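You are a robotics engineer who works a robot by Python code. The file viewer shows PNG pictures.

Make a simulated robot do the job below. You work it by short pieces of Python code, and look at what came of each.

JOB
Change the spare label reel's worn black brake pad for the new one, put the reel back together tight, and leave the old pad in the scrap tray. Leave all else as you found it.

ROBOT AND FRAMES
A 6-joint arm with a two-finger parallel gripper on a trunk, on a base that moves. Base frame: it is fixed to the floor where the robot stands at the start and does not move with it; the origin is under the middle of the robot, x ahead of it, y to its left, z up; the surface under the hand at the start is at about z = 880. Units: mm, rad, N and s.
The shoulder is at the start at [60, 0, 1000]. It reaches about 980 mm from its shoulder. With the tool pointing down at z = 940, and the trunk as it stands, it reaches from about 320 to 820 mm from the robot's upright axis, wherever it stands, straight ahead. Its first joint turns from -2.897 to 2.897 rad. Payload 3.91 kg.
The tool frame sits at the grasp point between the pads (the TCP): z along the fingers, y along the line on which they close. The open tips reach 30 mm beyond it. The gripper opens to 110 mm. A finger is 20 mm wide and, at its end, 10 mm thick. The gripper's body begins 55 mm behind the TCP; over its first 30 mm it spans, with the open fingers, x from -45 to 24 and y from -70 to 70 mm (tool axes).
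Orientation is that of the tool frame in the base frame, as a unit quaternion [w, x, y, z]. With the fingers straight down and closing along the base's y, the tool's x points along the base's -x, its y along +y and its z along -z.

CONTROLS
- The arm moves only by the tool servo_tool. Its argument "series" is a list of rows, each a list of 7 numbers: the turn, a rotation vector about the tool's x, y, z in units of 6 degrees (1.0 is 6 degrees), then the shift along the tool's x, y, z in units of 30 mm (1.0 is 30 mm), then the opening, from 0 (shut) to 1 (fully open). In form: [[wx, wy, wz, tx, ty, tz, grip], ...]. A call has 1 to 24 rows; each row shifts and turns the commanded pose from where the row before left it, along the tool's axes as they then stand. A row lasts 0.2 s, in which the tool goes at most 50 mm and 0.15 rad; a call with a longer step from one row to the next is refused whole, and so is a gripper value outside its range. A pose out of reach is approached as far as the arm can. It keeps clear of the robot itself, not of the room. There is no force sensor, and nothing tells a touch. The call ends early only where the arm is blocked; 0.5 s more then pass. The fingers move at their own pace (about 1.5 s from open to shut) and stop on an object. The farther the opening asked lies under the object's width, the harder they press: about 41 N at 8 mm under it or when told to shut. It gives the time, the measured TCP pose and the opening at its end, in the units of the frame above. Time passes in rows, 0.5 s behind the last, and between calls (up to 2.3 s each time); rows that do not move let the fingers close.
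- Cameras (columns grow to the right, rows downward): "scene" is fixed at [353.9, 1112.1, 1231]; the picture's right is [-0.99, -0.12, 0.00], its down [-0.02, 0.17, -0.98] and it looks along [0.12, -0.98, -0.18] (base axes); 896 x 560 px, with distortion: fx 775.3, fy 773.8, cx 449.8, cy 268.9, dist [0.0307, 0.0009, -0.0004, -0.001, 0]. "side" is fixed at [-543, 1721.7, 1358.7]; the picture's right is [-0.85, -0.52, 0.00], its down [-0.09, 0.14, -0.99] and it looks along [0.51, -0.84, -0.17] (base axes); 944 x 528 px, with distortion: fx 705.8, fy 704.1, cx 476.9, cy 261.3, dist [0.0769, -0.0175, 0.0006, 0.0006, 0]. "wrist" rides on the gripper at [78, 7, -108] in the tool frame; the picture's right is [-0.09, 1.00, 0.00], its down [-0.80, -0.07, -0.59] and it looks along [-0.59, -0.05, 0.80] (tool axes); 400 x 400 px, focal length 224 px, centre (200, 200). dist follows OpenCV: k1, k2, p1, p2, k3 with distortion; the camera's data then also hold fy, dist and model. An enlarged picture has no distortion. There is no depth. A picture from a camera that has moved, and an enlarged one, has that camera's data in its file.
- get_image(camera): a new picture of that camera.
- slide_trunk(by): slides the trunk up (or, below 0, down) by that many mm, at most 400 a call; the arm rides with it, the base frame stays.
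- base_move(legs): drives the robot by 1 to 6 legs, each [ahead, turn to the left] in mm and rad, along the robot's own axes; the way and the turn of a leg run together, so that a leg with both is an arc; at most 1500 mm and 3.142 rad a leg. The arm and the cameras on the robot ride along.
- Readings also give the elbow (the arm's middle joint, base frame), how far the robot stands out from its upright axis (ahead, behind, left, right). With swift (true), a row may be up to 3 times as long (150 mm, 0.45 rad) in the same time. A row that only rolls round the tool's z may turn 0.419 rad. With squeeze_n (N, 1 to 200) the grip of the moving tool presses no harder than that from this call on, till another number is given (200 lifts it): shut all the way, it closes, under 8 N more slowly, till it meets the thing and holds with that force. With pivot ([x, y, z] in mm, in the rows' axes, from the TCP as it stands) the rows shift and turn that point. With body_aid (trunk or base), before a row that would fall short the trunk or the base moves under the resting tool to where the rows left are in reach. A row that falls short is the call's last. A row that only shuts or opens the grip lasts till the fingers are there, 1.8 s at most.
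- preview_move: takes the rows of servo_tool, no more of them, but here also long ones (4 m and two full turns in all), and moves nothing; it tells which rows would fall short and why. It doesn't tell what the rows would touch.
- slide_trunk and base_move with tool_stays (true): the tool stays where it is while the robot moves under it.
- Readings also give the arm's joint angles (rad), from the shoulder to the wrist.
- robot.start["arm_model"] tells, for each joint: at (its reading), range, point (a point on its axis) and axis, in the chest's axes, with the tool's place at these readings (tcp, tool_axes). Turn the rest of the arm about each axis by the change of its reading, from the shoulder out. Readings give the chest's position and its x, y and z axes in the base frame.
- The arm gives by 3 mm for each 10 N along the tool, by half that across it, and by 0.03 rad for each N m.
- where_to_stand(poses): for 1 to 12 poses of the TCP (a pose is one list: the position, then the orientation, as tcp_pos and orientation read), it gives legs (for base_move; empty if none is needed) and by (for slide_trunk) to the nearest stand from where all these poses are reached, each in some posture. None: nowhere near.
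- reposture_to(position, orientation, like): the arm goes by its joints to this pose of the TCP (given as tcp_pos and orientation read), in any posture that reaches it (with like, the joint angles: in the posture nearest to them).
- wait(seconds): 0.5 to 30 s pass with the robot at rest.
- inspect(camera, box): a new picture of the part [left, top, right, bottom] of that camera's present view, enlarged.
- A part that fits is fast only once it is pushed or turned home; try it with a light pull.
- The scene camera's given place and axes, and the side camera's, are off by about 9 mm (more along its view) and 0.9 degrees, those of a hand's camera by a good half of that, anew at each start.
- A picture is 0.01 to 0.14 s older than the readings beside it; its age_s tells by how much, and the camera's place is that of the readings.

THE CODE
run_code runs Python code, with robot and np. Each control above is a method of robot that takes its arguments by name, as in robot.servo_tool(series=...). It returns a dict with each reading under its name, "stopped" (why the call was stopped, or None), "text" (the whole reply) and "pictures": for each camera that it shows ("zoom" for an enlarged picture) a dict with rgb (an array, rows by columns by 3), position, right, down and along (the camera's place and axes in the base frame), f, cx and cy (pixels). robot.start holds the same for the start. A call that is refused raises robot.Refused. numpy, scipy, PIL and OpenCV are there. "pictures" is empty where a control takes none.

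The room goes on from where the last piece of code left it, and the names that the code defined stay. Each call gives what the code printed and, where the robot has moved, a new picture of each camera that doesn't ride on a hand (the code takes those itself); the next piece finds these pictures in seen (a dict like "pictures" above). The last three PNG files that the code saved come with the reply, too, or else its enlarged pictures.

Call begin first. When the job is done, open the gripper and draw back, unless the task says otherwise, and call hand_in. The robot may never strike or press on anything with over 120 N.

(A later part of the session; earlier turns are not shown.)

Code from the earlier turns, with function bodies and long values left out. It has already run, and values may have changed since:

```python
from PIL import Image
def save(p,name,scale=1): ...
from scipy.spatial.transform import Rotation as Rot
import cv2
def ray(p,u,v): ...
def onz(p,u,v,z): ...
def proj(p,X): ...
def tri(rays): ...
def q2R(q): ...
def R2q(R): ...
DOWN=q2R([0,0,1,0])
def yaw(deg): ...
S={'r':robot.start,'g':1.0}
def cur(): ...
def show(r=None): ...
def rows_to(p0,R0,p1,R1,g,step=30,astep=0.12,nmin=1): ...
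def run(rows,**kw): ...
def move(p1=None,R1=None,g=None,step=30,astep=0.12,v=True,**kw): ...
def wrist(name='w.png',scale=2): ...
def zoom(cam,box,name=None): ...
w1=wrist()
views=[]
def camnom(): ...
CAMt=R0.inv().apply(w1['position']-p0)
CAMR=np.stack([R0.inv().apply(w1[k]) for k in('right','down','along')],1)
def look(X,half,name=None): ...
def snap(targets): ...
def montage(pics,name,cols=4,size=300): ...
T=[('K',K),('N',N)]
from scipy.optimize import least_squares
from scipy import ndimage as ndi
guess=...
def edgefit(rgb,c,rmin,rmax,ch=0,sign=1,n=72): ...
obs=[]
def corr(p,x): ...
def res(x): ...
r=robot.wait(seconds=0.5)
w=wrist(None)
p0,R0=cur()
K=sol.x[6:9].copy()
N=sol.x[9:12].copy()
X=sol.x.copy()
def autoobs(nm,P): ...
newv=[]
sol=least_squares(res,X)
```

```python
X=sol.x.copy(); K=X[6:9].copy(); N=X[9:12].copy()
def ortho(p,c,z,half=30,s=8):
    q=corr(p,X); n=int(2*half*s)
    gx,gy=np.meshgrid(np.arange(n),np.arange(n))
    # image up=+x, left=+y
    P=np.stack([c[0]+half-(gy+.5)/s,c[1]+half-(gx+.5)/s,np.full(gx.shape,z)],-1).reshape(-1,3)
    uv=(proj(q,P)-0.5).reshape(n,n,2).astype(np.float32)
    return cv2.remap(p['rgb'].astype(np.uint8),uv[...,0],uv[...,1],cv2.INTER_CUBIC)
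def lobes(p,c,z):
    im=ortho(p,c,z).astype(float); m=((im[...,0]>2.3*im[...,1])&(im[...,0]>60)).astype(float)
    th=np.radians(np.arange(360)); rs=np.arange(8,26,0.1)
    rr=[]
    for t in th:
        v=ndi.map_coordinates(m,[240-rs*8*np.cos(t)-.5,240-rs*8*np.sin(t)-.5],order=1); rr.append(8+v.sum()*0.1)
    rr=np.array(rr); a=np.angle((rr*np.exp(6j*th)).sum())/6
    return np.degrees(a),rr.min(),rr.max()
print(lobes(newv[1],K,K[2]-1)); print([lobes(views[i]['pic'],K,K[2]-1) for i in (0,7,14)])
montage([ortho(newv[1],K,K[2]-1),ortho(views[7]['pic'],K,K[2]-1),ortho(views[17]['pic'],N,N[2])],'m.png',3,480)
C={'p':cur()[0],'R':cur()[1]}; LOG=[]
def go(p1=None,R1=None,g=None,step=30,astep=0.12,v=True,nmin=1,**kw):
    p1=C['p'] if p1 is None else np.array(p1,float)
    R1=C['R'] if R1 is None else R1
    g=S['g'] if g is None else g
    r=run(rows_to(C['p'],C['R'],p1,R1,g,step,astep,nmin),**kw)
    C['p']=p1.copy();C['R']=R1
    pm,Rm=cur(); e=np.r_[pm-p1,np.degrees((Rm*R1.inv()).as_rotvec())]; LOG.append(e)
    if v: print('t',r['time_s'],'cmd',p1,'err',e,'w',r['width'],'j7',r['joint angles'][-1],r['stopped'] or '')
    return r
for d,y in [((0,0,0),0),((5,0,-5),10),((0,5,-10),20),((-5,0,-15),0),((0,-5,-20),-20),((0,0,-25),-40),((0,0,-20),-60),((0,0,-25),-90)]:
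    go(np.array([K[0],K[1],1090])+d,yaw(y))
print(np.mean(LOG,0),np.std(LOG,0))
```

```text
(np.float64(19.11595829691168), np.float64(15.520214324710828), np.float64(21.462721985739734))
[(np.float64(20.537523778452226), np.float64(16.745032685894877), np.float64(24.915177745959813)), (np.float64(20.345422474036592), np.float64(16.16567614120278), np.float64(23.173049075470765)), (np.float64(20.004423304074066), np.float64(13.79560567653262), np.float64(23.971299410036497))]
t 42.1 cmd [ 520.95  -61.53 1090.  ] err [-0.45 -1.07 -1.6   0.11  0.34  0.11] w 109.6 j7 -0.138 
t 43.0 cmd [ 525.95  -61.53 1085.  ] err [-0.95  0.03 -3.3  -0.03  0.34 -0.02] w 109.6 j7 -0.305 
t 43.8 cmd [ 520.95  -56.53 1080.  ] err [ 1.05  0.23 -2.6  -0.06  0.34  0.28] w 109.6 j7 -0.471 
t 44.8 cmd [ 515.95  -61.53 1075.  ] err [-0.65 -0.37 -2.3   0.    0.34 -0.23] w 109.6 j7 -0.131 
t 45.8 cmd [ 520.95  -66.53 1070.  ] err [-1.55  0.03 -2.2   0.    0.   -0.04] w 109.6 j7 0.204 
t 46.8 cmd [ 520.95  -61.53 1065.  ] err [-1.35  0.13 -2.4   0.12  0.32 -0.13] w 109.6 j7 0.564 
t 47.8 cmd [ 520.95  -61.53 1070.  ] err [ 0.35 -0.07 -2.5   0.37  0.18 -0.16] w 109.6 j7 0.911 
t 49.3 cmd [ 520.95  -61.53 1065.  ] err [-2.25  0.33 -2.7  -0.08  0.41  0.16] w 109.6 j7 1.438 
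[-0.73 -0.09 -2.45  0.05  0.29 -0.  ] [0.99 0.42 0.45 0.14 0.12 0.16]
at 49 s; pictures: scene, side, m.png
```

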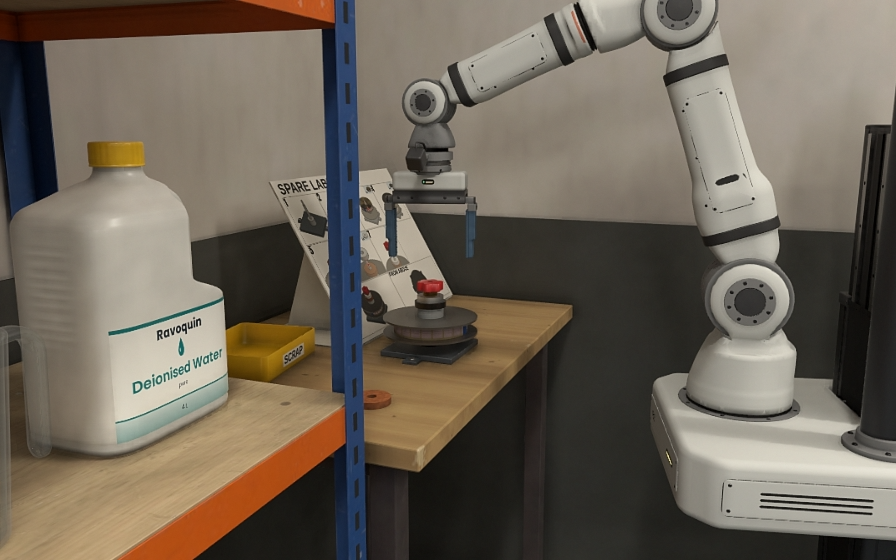

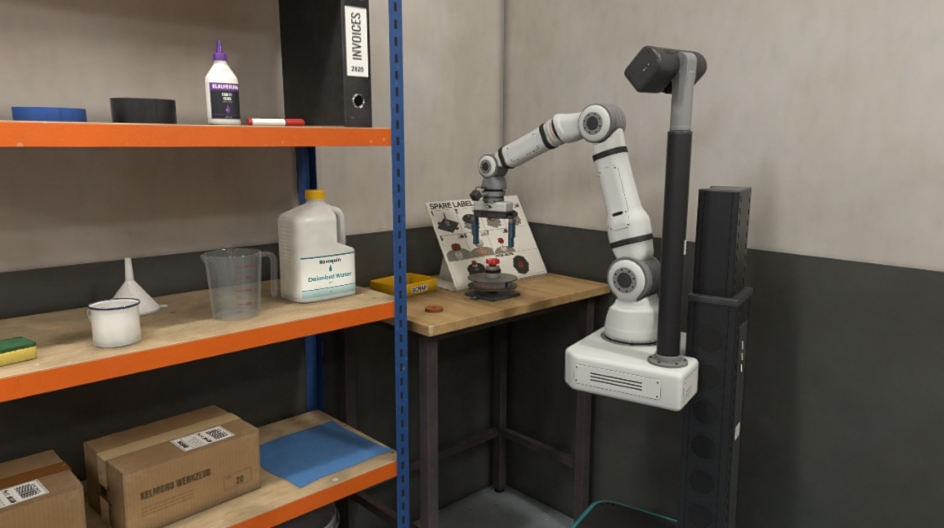

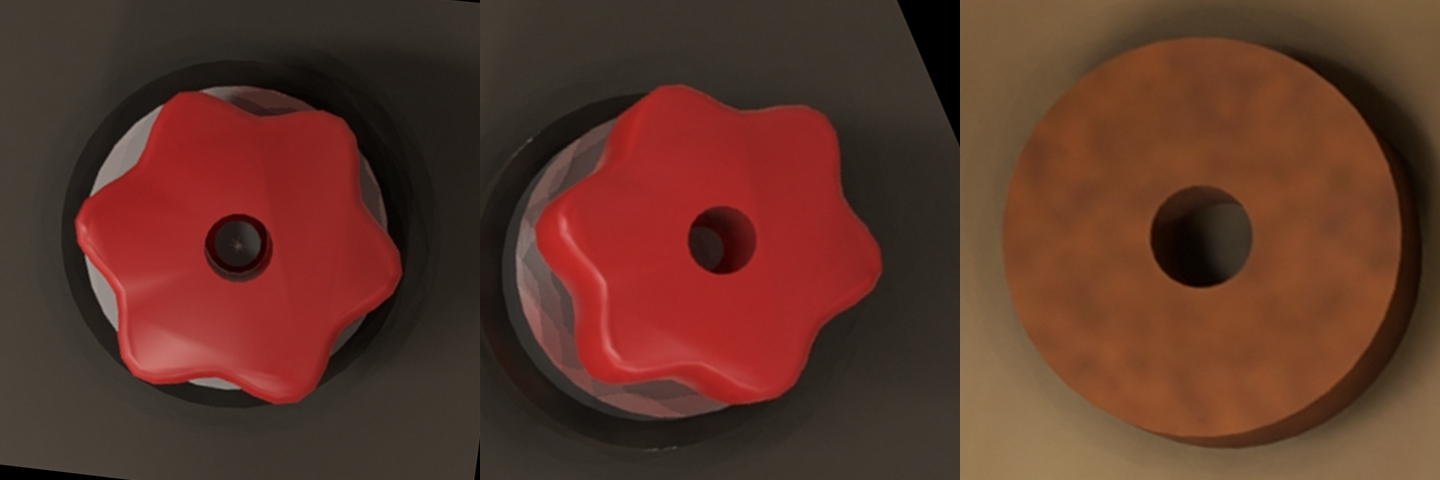

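```python
def resync(n=None):
    L=np.array(LOG if n is None else LOG[-n:]); m=L.mean(0)
    C['p']=C['p']+m[:3]; C['R']=Rot.from_rotvec(np.radians(m[3:]))*C['R']; LOG.clear(); print('resync',m,len(L))
resync()
go([K[0],K[1],1040],yaw(-99),g=0.55)
go(g=0.55)
go([K[0],K[1],1008],step=12)
a=zoom('scene',[385,255,475,325],'z1.png'); w=wrist('w.png')
b=zoom('side',[465,240,525,290],'z2.png')
print({k:v for k,v in a.items() if k!='rgb'})
```

```text
resync [-0.73 -0.09 -2.45  0.05  0.29 -0.  ] 8
t 50.4 cmd [ 520.95  -61.53 1040.  ] err [-0.45 -0.17  0.5  -0.01 -0.16 -0.08] w 61.0 j7 1.593 
t 50.7 cmd [ 520.95  -61.53 1040.  ] err [-0.45 -0.17  0.4  -0.01 -0.16 -0.08] w 61.0 j7 1.593 
t 51.8 cmd [ 520.95  -61.53 1008.  ] err [-0.35  0.33 -1.5  -0.01 -0.16 -0.08] w 61.0 j7 1.593 
{'position': array([ 353.9, 1112.1, 1231. ]), 'right': array([-0.99, -0.12,  0.  ]), 'down': array([-0.02,  0.17, -0.98]), 'along': array([ 0.12, -0.98, -0.18]), 'f': 6227.4, 'cx': 606.9, 'cy': 111.7, 'age_s': 0.057}
at 52 s; pictures: scene, side, z1.png, w.png, z2.png
```

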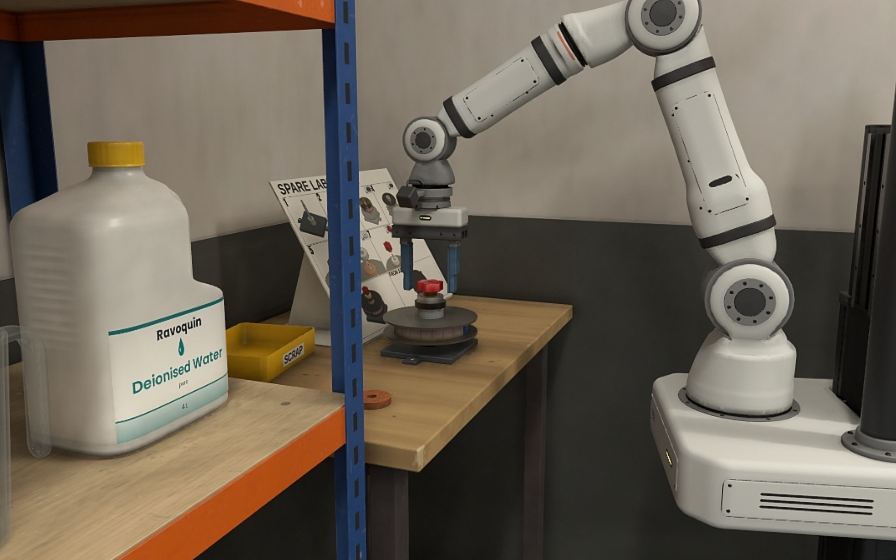

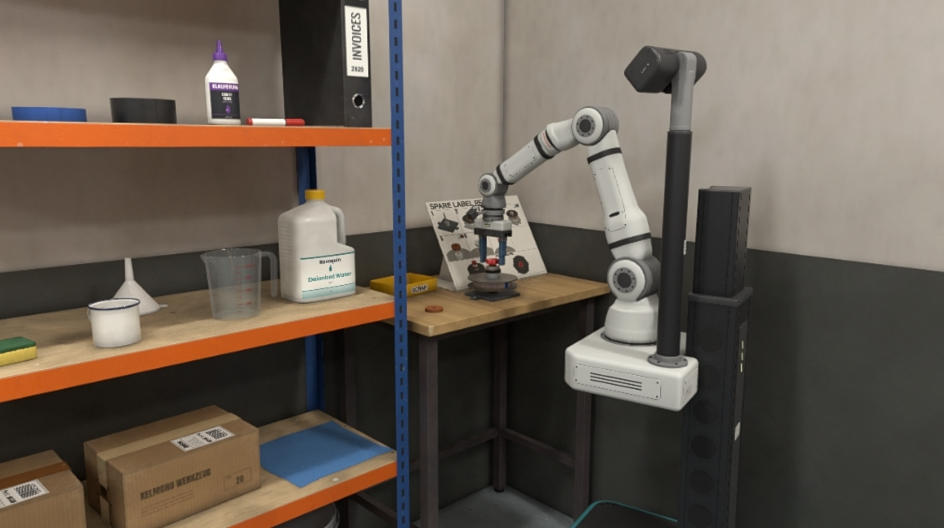

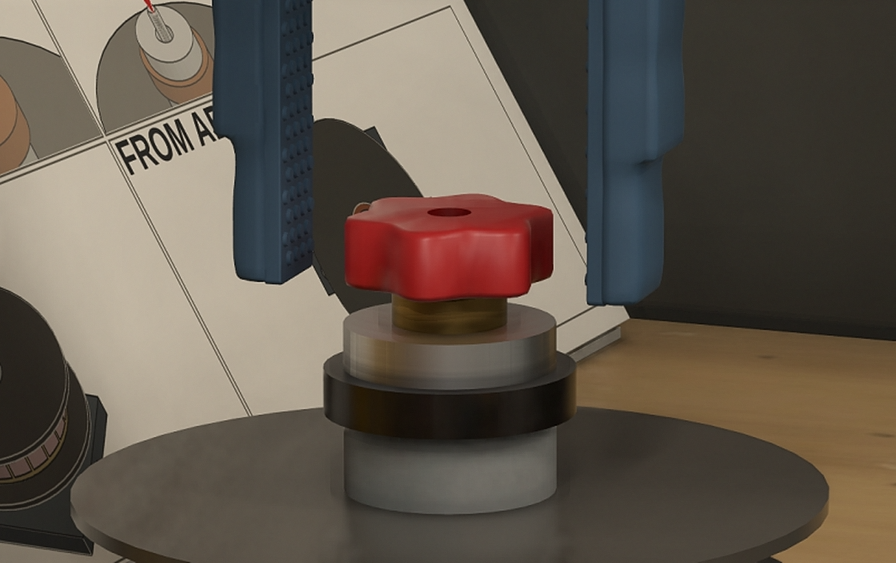

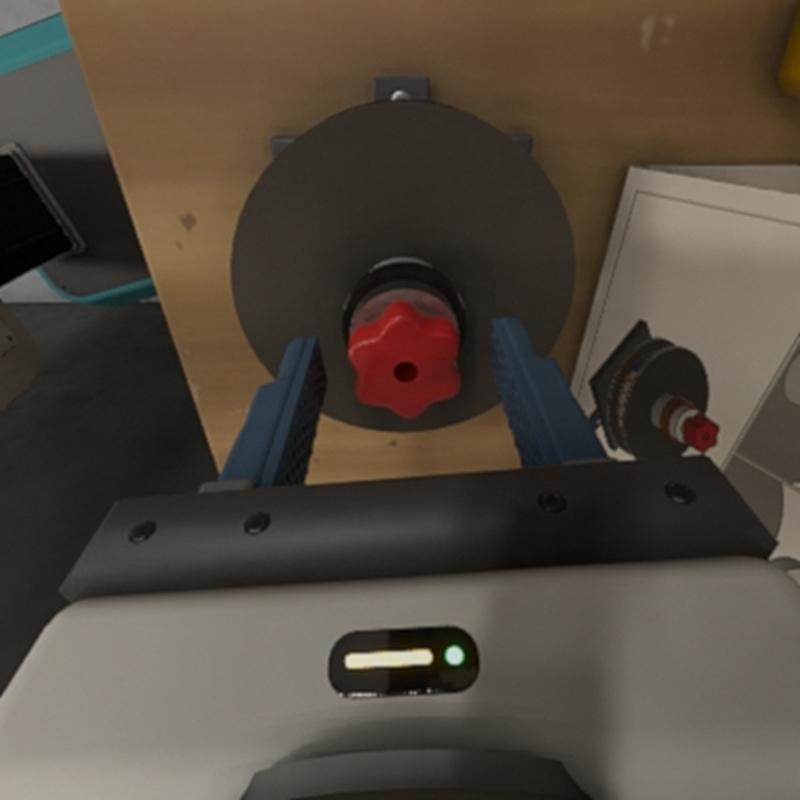

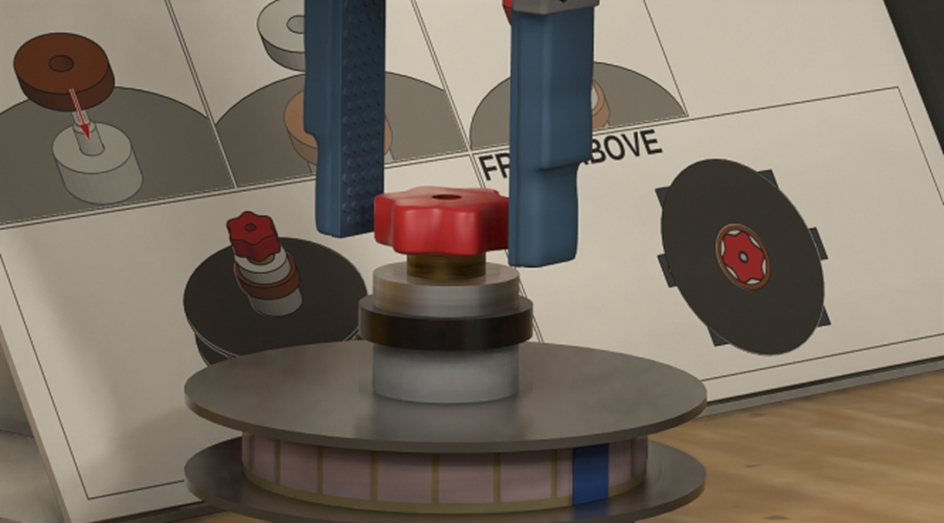

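```python
def grip(g,**kw):
    r=run([[0,0,0,0,0,0,g]],**kw); r=run([[0,0,0,0,0,0,g]]*2)
    print('grip w',r['width'],'err',np.array(r['tcp_pos'])-C['p'], np.degrees((q2R(r['orientation'])*C['R'].inv()).as_rotvec())); return r
def turn(deg,dz=0,rate=12,v=True,g=None):
    # about the vertical, + = anticlockwise from above
    n=int(np.ceil(abs(deg)/rate)); g=S['g'] if g is None else g
    rows=[[0,0,-deg/n/6,0,0,-dz/n/30,g]]*n
    r=run(rows)
    C['R']=C['R']*Rot.from_rotvec([0,0,-np.radians(deg)]); C['p']=C['p']+C['R'].apply([0,0,-dz])
    pm,Rm=cur(); e=np.r_[pm-C['p'],np.degrees((Rm*C['R'].inv()).as_rotvec())]
    if v: print('t',r['time_s'],'cmd',C['p'],'yaw',round(cyaw(),1),'err',e,'w',r['width'],'j7',r['joint angles'][-1],r['stopped'] or '')
    return r,e
def cyaw(): return (C['R']*DOWN.inv()).as_euler('ZYX',degrees=True)[0]
BOX=[385,255,475,325]
go([K[0],K[1],1005])
grip(0)
zoom('scene',BOX,'z1.png')
turn(20,0,rate=4); turn(40,0.2,rate=6)
zoom('scene',BOX,'z2.png'); wrist()
```

```text
t 52.3 cmd [ 520.95  -61.53 1005.  ] err [-0.05 -0.27  0.4  -0.01 -0.16 -0.08] w 61.0 j7 1.592 
grip w 40.8 err [ 0.45 -0.17  0.6 ] [ 0.07 -0.09 -0.08]
t 55.4 cmd [ 520.95  -61.53 1005.  ] yaw -79.0 err [ 0.65  0.43 -0.4   0.    0.   -0.29] w 40.8 j7 1.248 
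t 57.1 cmd [ 520.95  -61.53 1005.2 ] yaw -39.0 err [ 0.75  0.53 -0.5   0.22 -0.08 -0.15] w 40.8 j7 0.548
at 57 s; pictures: scene, side, z1.png, z2.png, w.png
```

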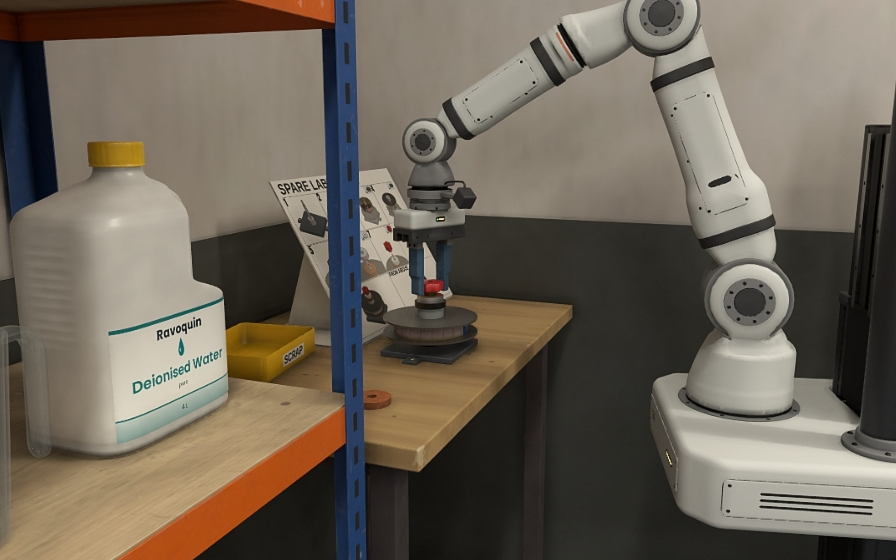

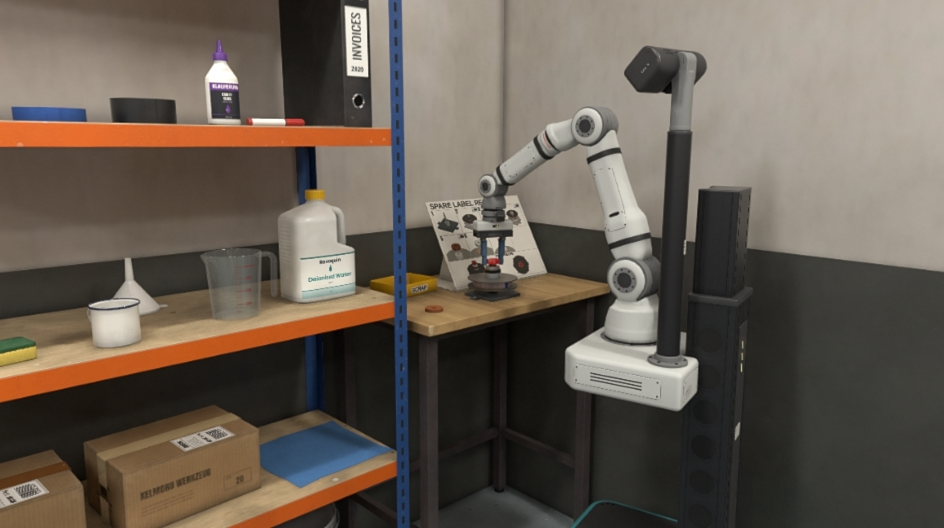

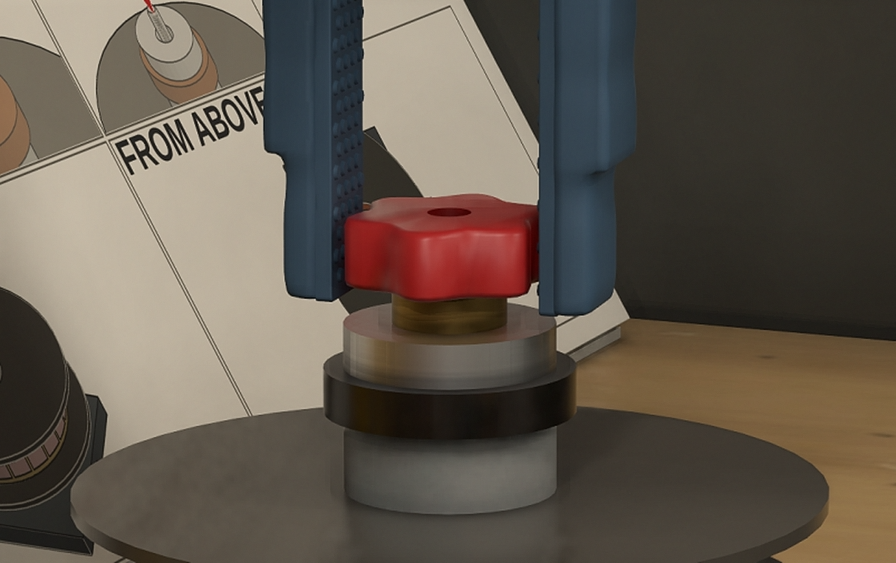

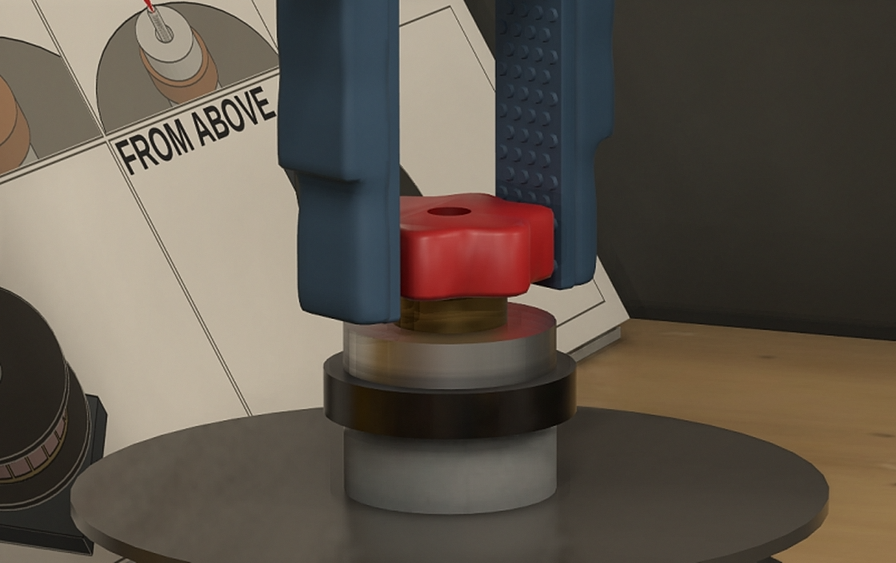

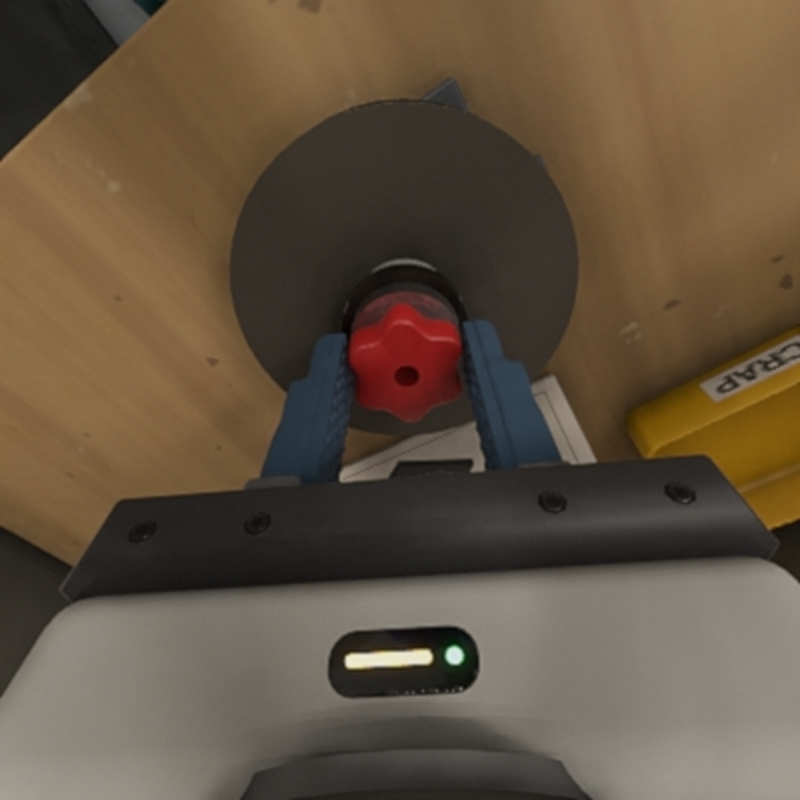

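```python
TOT=60
def knobtop(name=None):
    z=zoom('scene',BOX,name); a=z['rgb'].astype(float)
    col=a[:,440:460].mean(1); red=(col[:,0]-1.8*col[:,1])
    m=np.where(red>15)[0]
    # bottom edge of red in the middle columns and hole centre
    seg=col[m.min():m.max()+1,0]
    h=m.min()+np.argmin(ndi.gaussian_filter1d(seg,2)[8:35])+8
    return m.min(),h,m.max()
turn(120,0.5,rate=10); TOT+=120
print(knobtop('z1.png'))
turn(60,0.25,rate=10); TOT+=60
print(knobtop('z2.png'))
```

```text
t 59.8 cmd [ 520.95  -61.53 1005.7 ] yaw 81.0 err [ 0.35 -0.17 -0.4   0.01  0.16 -0.17] w 40.8 j7 -1.541 
(np.int64(194), np.int64(209), np.int64(296))
t 61.4 cmd [ 520.95  -61.53 1005.95] yaw 141.0 err [ 0.05 -0.27 -0.45 -0.22  0.08 -0.01] w 40.8 j7 -2.592 
(np.int64(200), np.int64(208), np.int64(294))
at 61 s; pictures: scene, side, z1.png, z2.png
```

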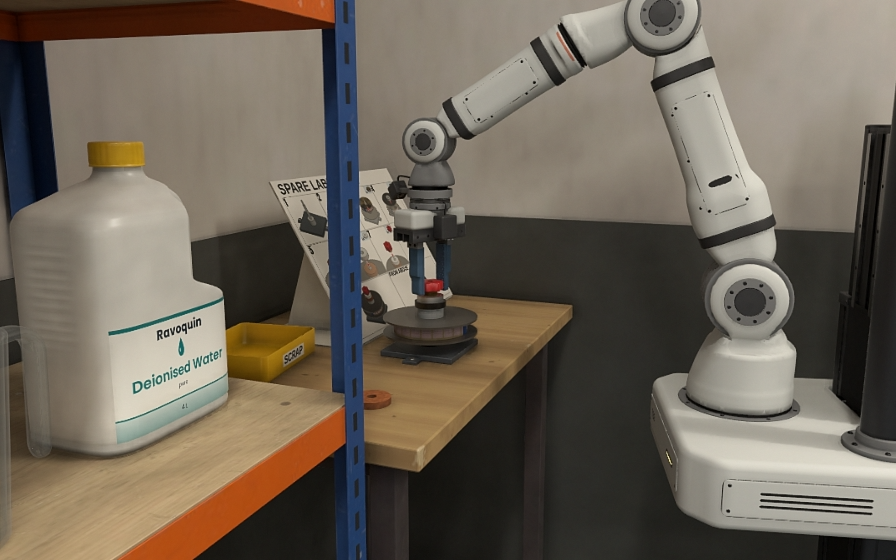

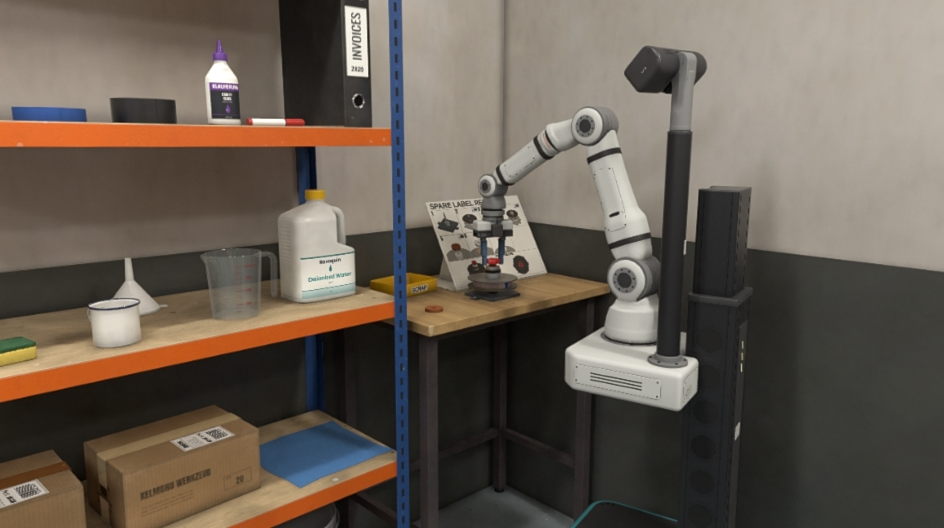

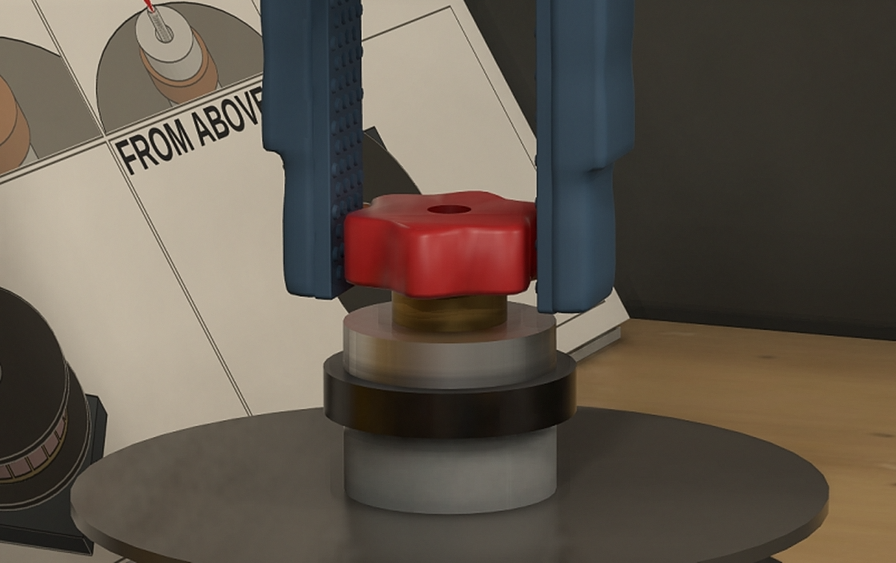

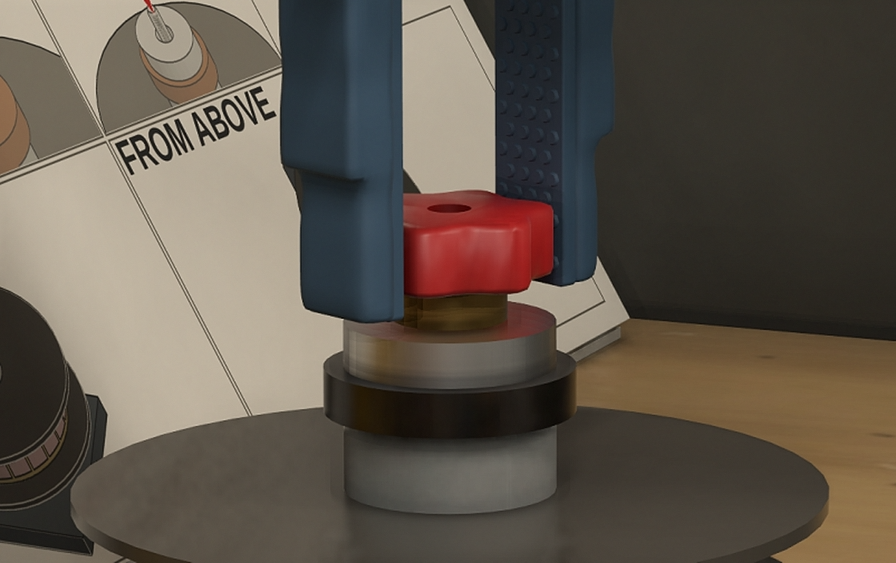

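```python
PITCH=1.25
def kz():
    t=knobtop(); return 992.6+(299-t[2])/5.05
def pulltest(d=2.5):
    a=kz(); go(C['p']+[0,0,d],v=False); run([[0,0,0,0,0,0,S['g']]]*2); b=kz(); e=LOG[-1]
    print('pull: knob z',round(a,2),'->',round(b,2),'err',e)
    free=b-a>d*0.5
    if not free: go(C['p']-[0,0,d],v=False)
    return free
def unstroke():
    global TOT
    grip(0.52)
    turn(-300,0,rate=22,v=False)
    go([K[0]+0.2,K[1],1005+TOT/360*PITCH],v=False)
    grip(0)
    turn(300,300/360*PITCH,rate=14); TOT+=300
    print('TOT',TOT,'expected z',992.6+TOT/360*PITCH)
free=pulltest()
for i in range(2):
    if free: break
    unstroke(); free=pulltest()
knobtop('z1.png'); print(free)
```

```text
pull: knob z 993.59 -> 993.59 err [ 0.05 -0.27 -2.95 -0.25 -0.03  0.36]
grip w 56.8 err [ 1.15 -0.47 -0.55] [-0.22  0.08  0.1 ]
grip w 40.7 err [ 0.95 -0.67 -0.43] [ 0.    0.   -0.02]
t 74.1 cmd [ 521.15  -61.53 1006.88] yaw 141.0 err [-0.05  0.73 -1.58 -0.   -0.    0.1 ] w 40.7 j7 -2.594 
TOT 540 expected z 994.475
pull: knob z 986.46 -> 986.46 err [-0.05  0.73 -4.08 -0.   -0.   -0.01]
grip w 56.5 err [ 0.05  0.03 -3.48] [-0.   -0.   -0.15]
grip w 40.6 err [-0.15 -0.77 -1.48] [ 0.09  0.13 -0.27]
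t 87.4 cmd [ 521.15  -61.53 1007.92] yaw 141.0 err [-1.05  0.73 -2.02  0.07 -0.15  0.36] w 40.6 j7 -2.602 
TOT 840 expected z 995.5166666666667
pull: knob z 986.46 -> 986.66 err [-0.95  0.73 -4.52  0.11 -0.04  0.36]
False
at 89 s; pictures: scene, side, z1.png
```

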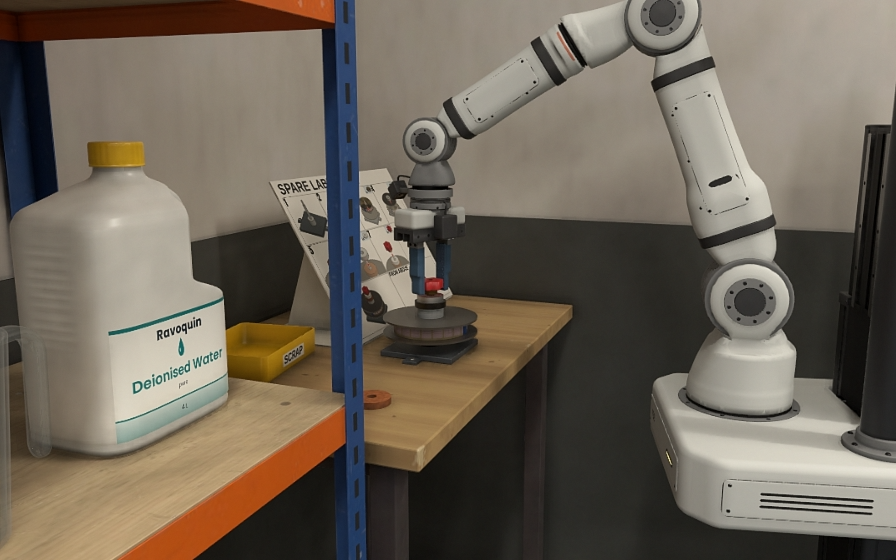

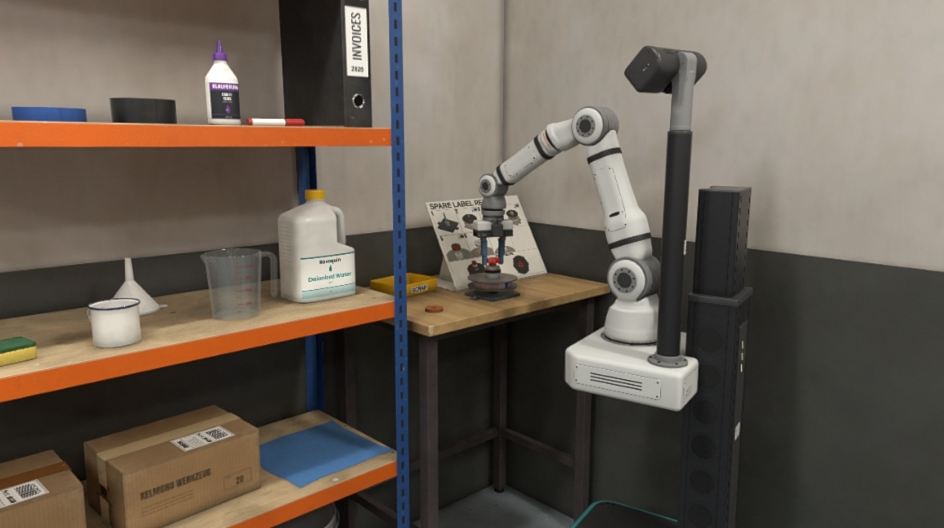

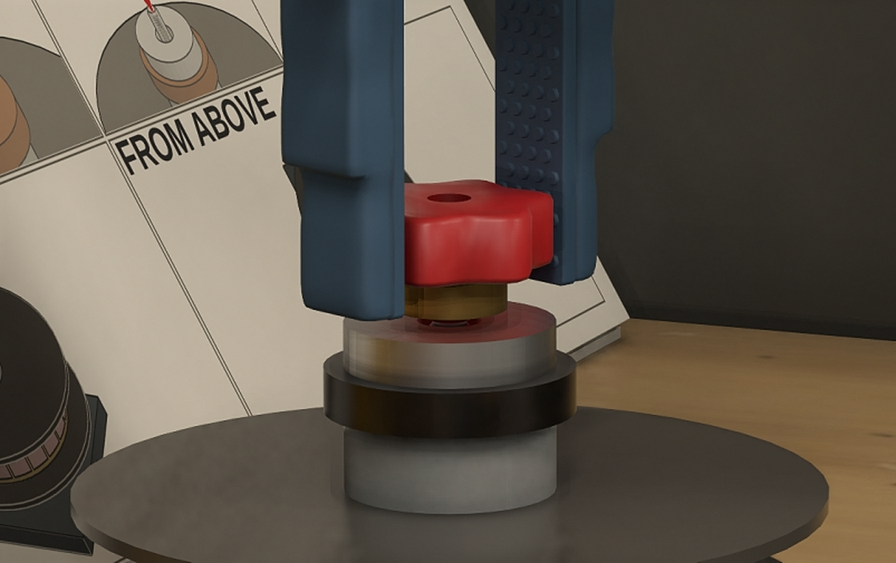

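```python
def kz(name=None):
    z=zoom('scene',BOX,name); a=z['rgb'].astype(float)
    col=a[:,442:458].mean(1); R_=ndi.gaussian_filter1d(col[:,0],1.5)
    red=ndi.gaussian_filter1d(col[:,0]-1.8*col[:,1],1.0)
    best=None
    for v in range(20,240):
        if red[v-8]>15 and red[v+8]>15 and red[v+30]>10:
            s=min(R_[v-8],R_[v+8])-R_[v]
            if best is None or s>best[0]: best=(s,v)
    v=best[1]; ww=np.clip(min(R_[v-7],R_[v+7])-R_[v-7:v+8],0,None); vv=(ww*np.arange(v-7,v+8)).sum()/ww.sum()
    return 992.6+(212-vv)/5.05
print(kz())
def unstroke():
    global TOT
    grip(0.52); LOG.clear()
    for k in range(3): LOG.append(turn(-100,0,rate=22,v=False)[1])
    resync()
    go([K[0]+0.2,K[1],1005+TOT/360*PITCH],yaw(-159),v=False)
    grip(0)
    turn(300,300/360*PITCH,rate=14); TOT+=300
    print('TOT',TOT,'expected z',992.6+TOT/360*PITCH)
for i in range(2):
    if free: break
    unstroke(); free=pulltest()
print(kz('z1.png'),free)
```

```text
995.5126966935942
grip w 56.6 err [ 1.05 -1.47 -4.22] [-0.04 -0.11  0.32]
resync [ 0.62 -0.6  -3.48  0.23 -0.02 -0.06] 3
grip w 40.5 err [-0.05  0.43 -1.32] [-0.34 -0.06  0.09]
t 101.4 cmd [ 521.15  -61.53 1008.96] yaw 141.0 err [ 1.15 -0.27 -1.26 -0.25 -0.03  0.46] w 40.5 j7 -2.599 
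TOT 1140 expected z 996.5583333333334
pull: knob z 996.53 -> 996.54 err [ 1.15 -0.27 -3.76 -0.25 -0.03  0.46]
grip w 56.8 err [-0.65  0.13 -1.06] [-0.15 -0.07 -0.15]
resync [ 0.28  0.66  0.11 -0.08  0.11  0.03] 3
grip w 40.7 err [0.75 0.03 0.04] [-0.25  0.07  0.32]
t 115.5 cmd [ 521.15  -61.53 1010.  ] yaw 141.0 err [ 0.05  1.13 -0.4  -0.   -0.    0.46] w 40.7 j7 -2.601 
TOT 1440 expected z 997.6
pull: knob z 997.52 -> 999.06 err [-0.25  1.23 -2.6   0.04  0.11  0.21]
999.0657152567755 True
at 117 s; pictures: scene, side, z1.png
```

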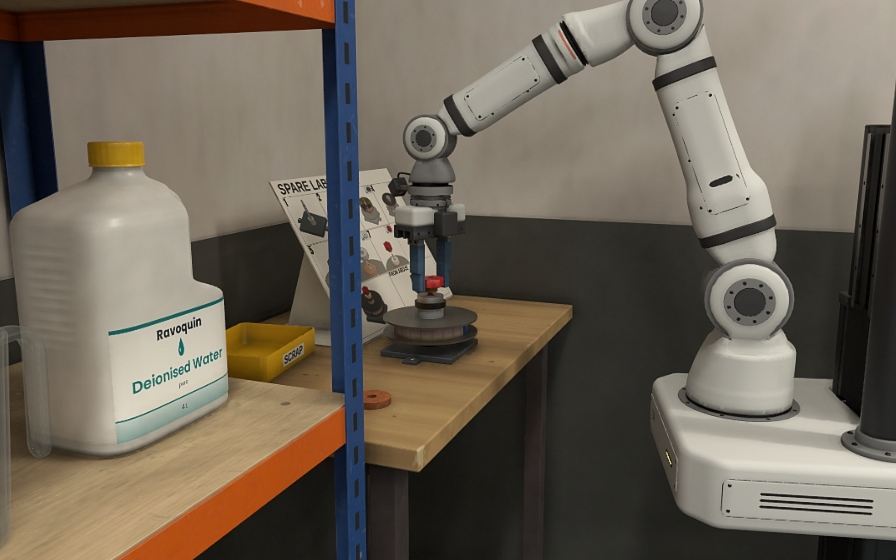

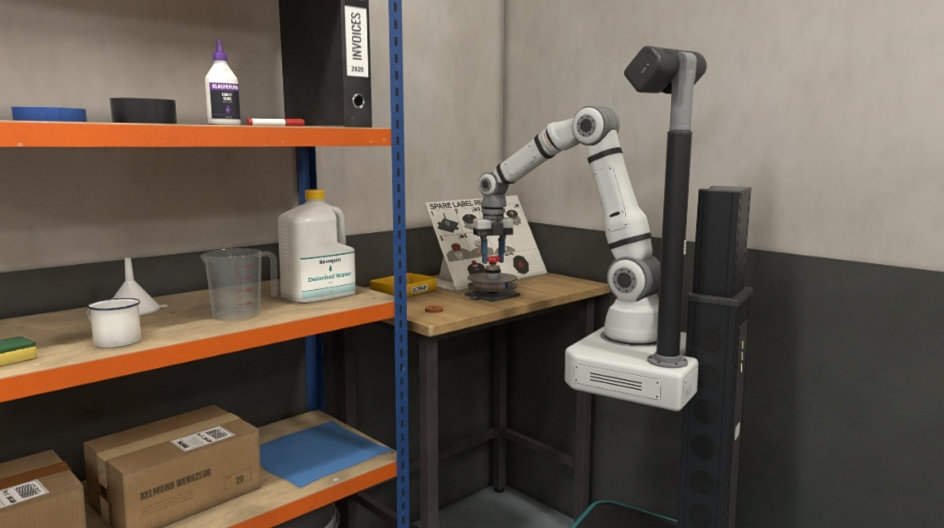

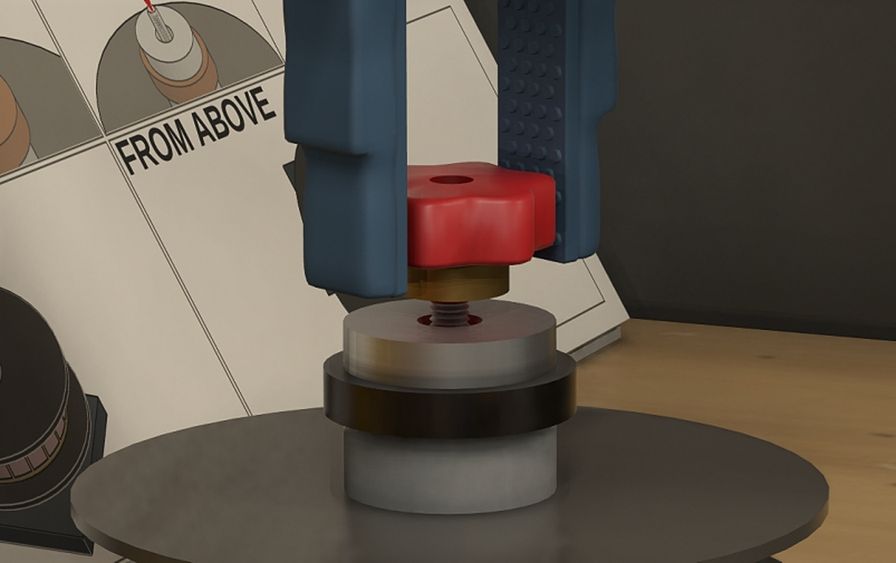

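```python
for d in (2,3,4):
    go(C['p']+[0,0,d],step=1.5); print(kz())
zoom('scene',BOX,'z1.png')
```

```text
t 117.2 cmd [ 521.15  -61.53 1014.5 ] err [-1.15 -0.17 -1.4   0.04  0.11  0.21] w 40.7 j7 -2.597 
code14:11: RuntimeWarning: invalid value encountered in scalar divide
  v=best[1]; ww=np.clip(min(R_[v-7],R_[v+7])-R_[v-7:v+8],0,None); vv=(ww*np.arange(v-7,v+8)).sum()/ww.sum()
nan
t 118.0 cmd [ 521.15  -61.53 1017.5 ] err [ 0.05  0.23 -0.9   0.04  0.11  0.21] w 40.7 j7 -2.597 
nan
t 118.8 cmd [ 521.15  -61.53 1021.5 ] err [-0.45  0.53 -0.6   0.04  0.11  0.21] w 41.4 j7 -2.597 
1008.6370989720515
at 119 s; pictures: scene, side, z1.png
```

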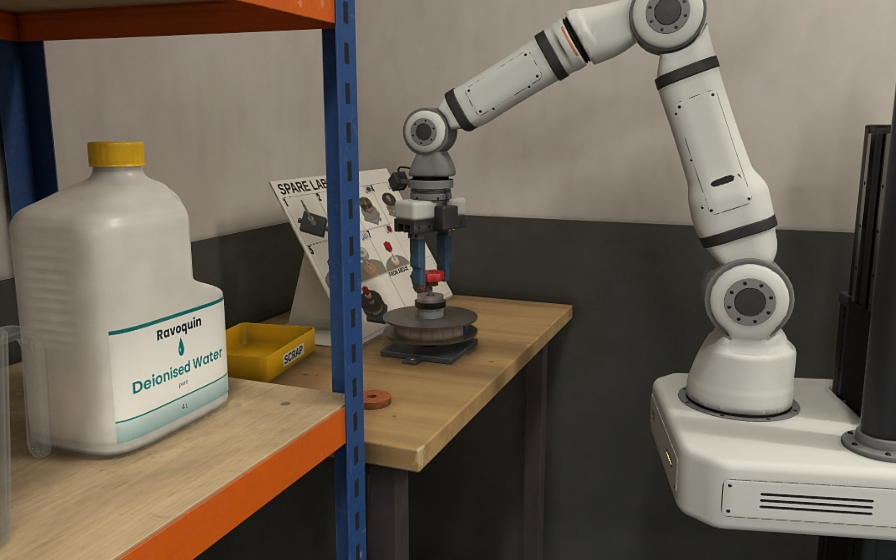

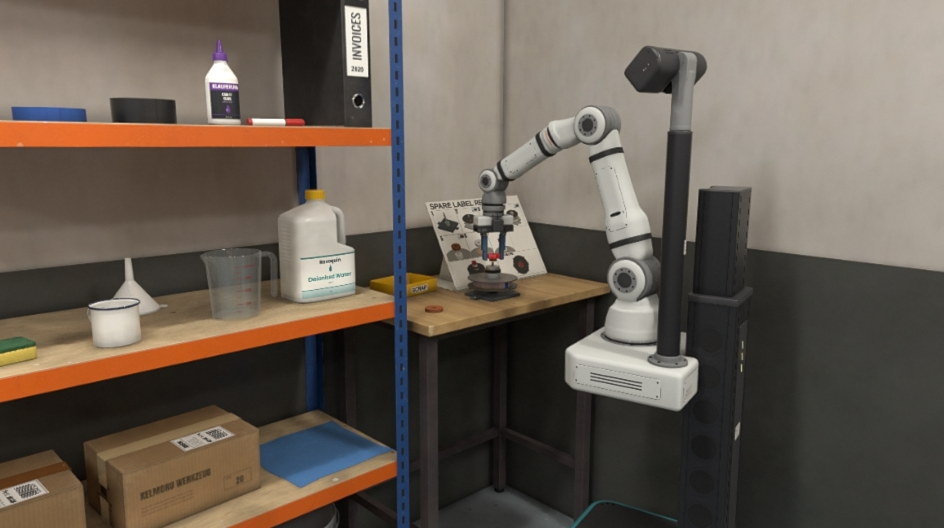

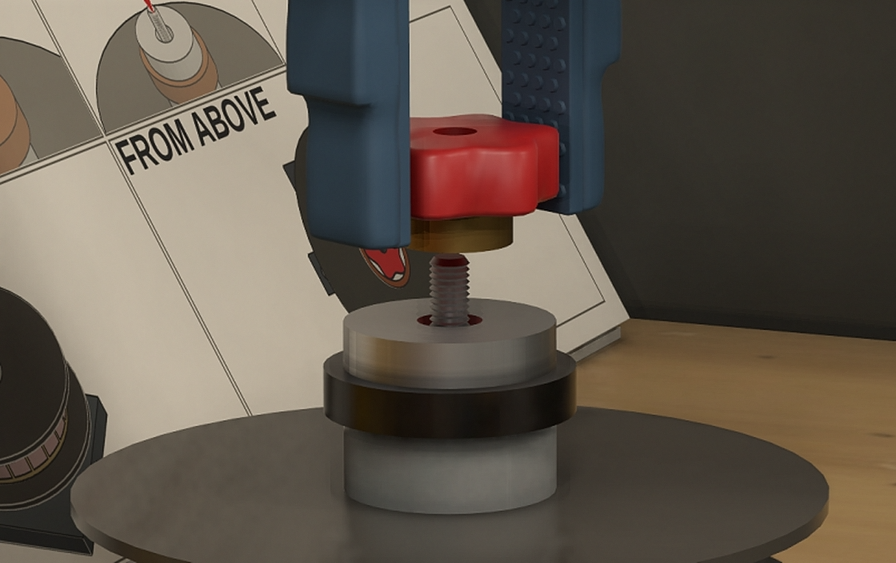

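```python
go(C['p']+[0,0,30],step=10)
LOG.clear()
turn(-111.5,rate=15); turn(-111.5,rate=15)
go([485,90,1040],yaw(-82),step=20)
wa=wrist('w1.png')
go([485,90,960],step=20)
wb=wrist('w2.png')
go([500,150,990],yaw(-82),step=20)
wc=wrist('w3.png')
```

```text
t 120.3 cmd [ 521.15  -61.53 1051.5 ] err [-1.05  0.23 -0.3   0.04  0.11  0.21] w 40.7 j7 -2.595 
t 122.3 cmd [ 521.15  -61.53 1051.5 ] yaw 29.5 err [-2.75 -0.67 -1.4  -0.08 -0.14  0.05] w 40.7 j7 -0.649 
t 124.4 cmd [ 521.15  -61.53 1051.5 ] yaw -82.0 err [-1.45  0.43 -2.2  -0.25  0.06  0.44] w 40.7 j7 1.297 
t 126.4 cmd [ 485.   90. 1040.] err [-1.3   0.   -2.2  -0.31 -0.18  0.44] w 40.7 j7 1.639 
t 127.7 cmd [485.  90. 960.] err [-2.4  -1.   -3.8  -0.24 -0.1   0.44] w 40.7 j7 1.639 
t 129.0 cmd [500. 150. 990.] err [-1.1   0.2  -2.4  -0.24 -0.1   0.44] w 40.7 j7 1.758
at 129 s; pictures: scene, side, w1.png, w2.png, w3.png
```

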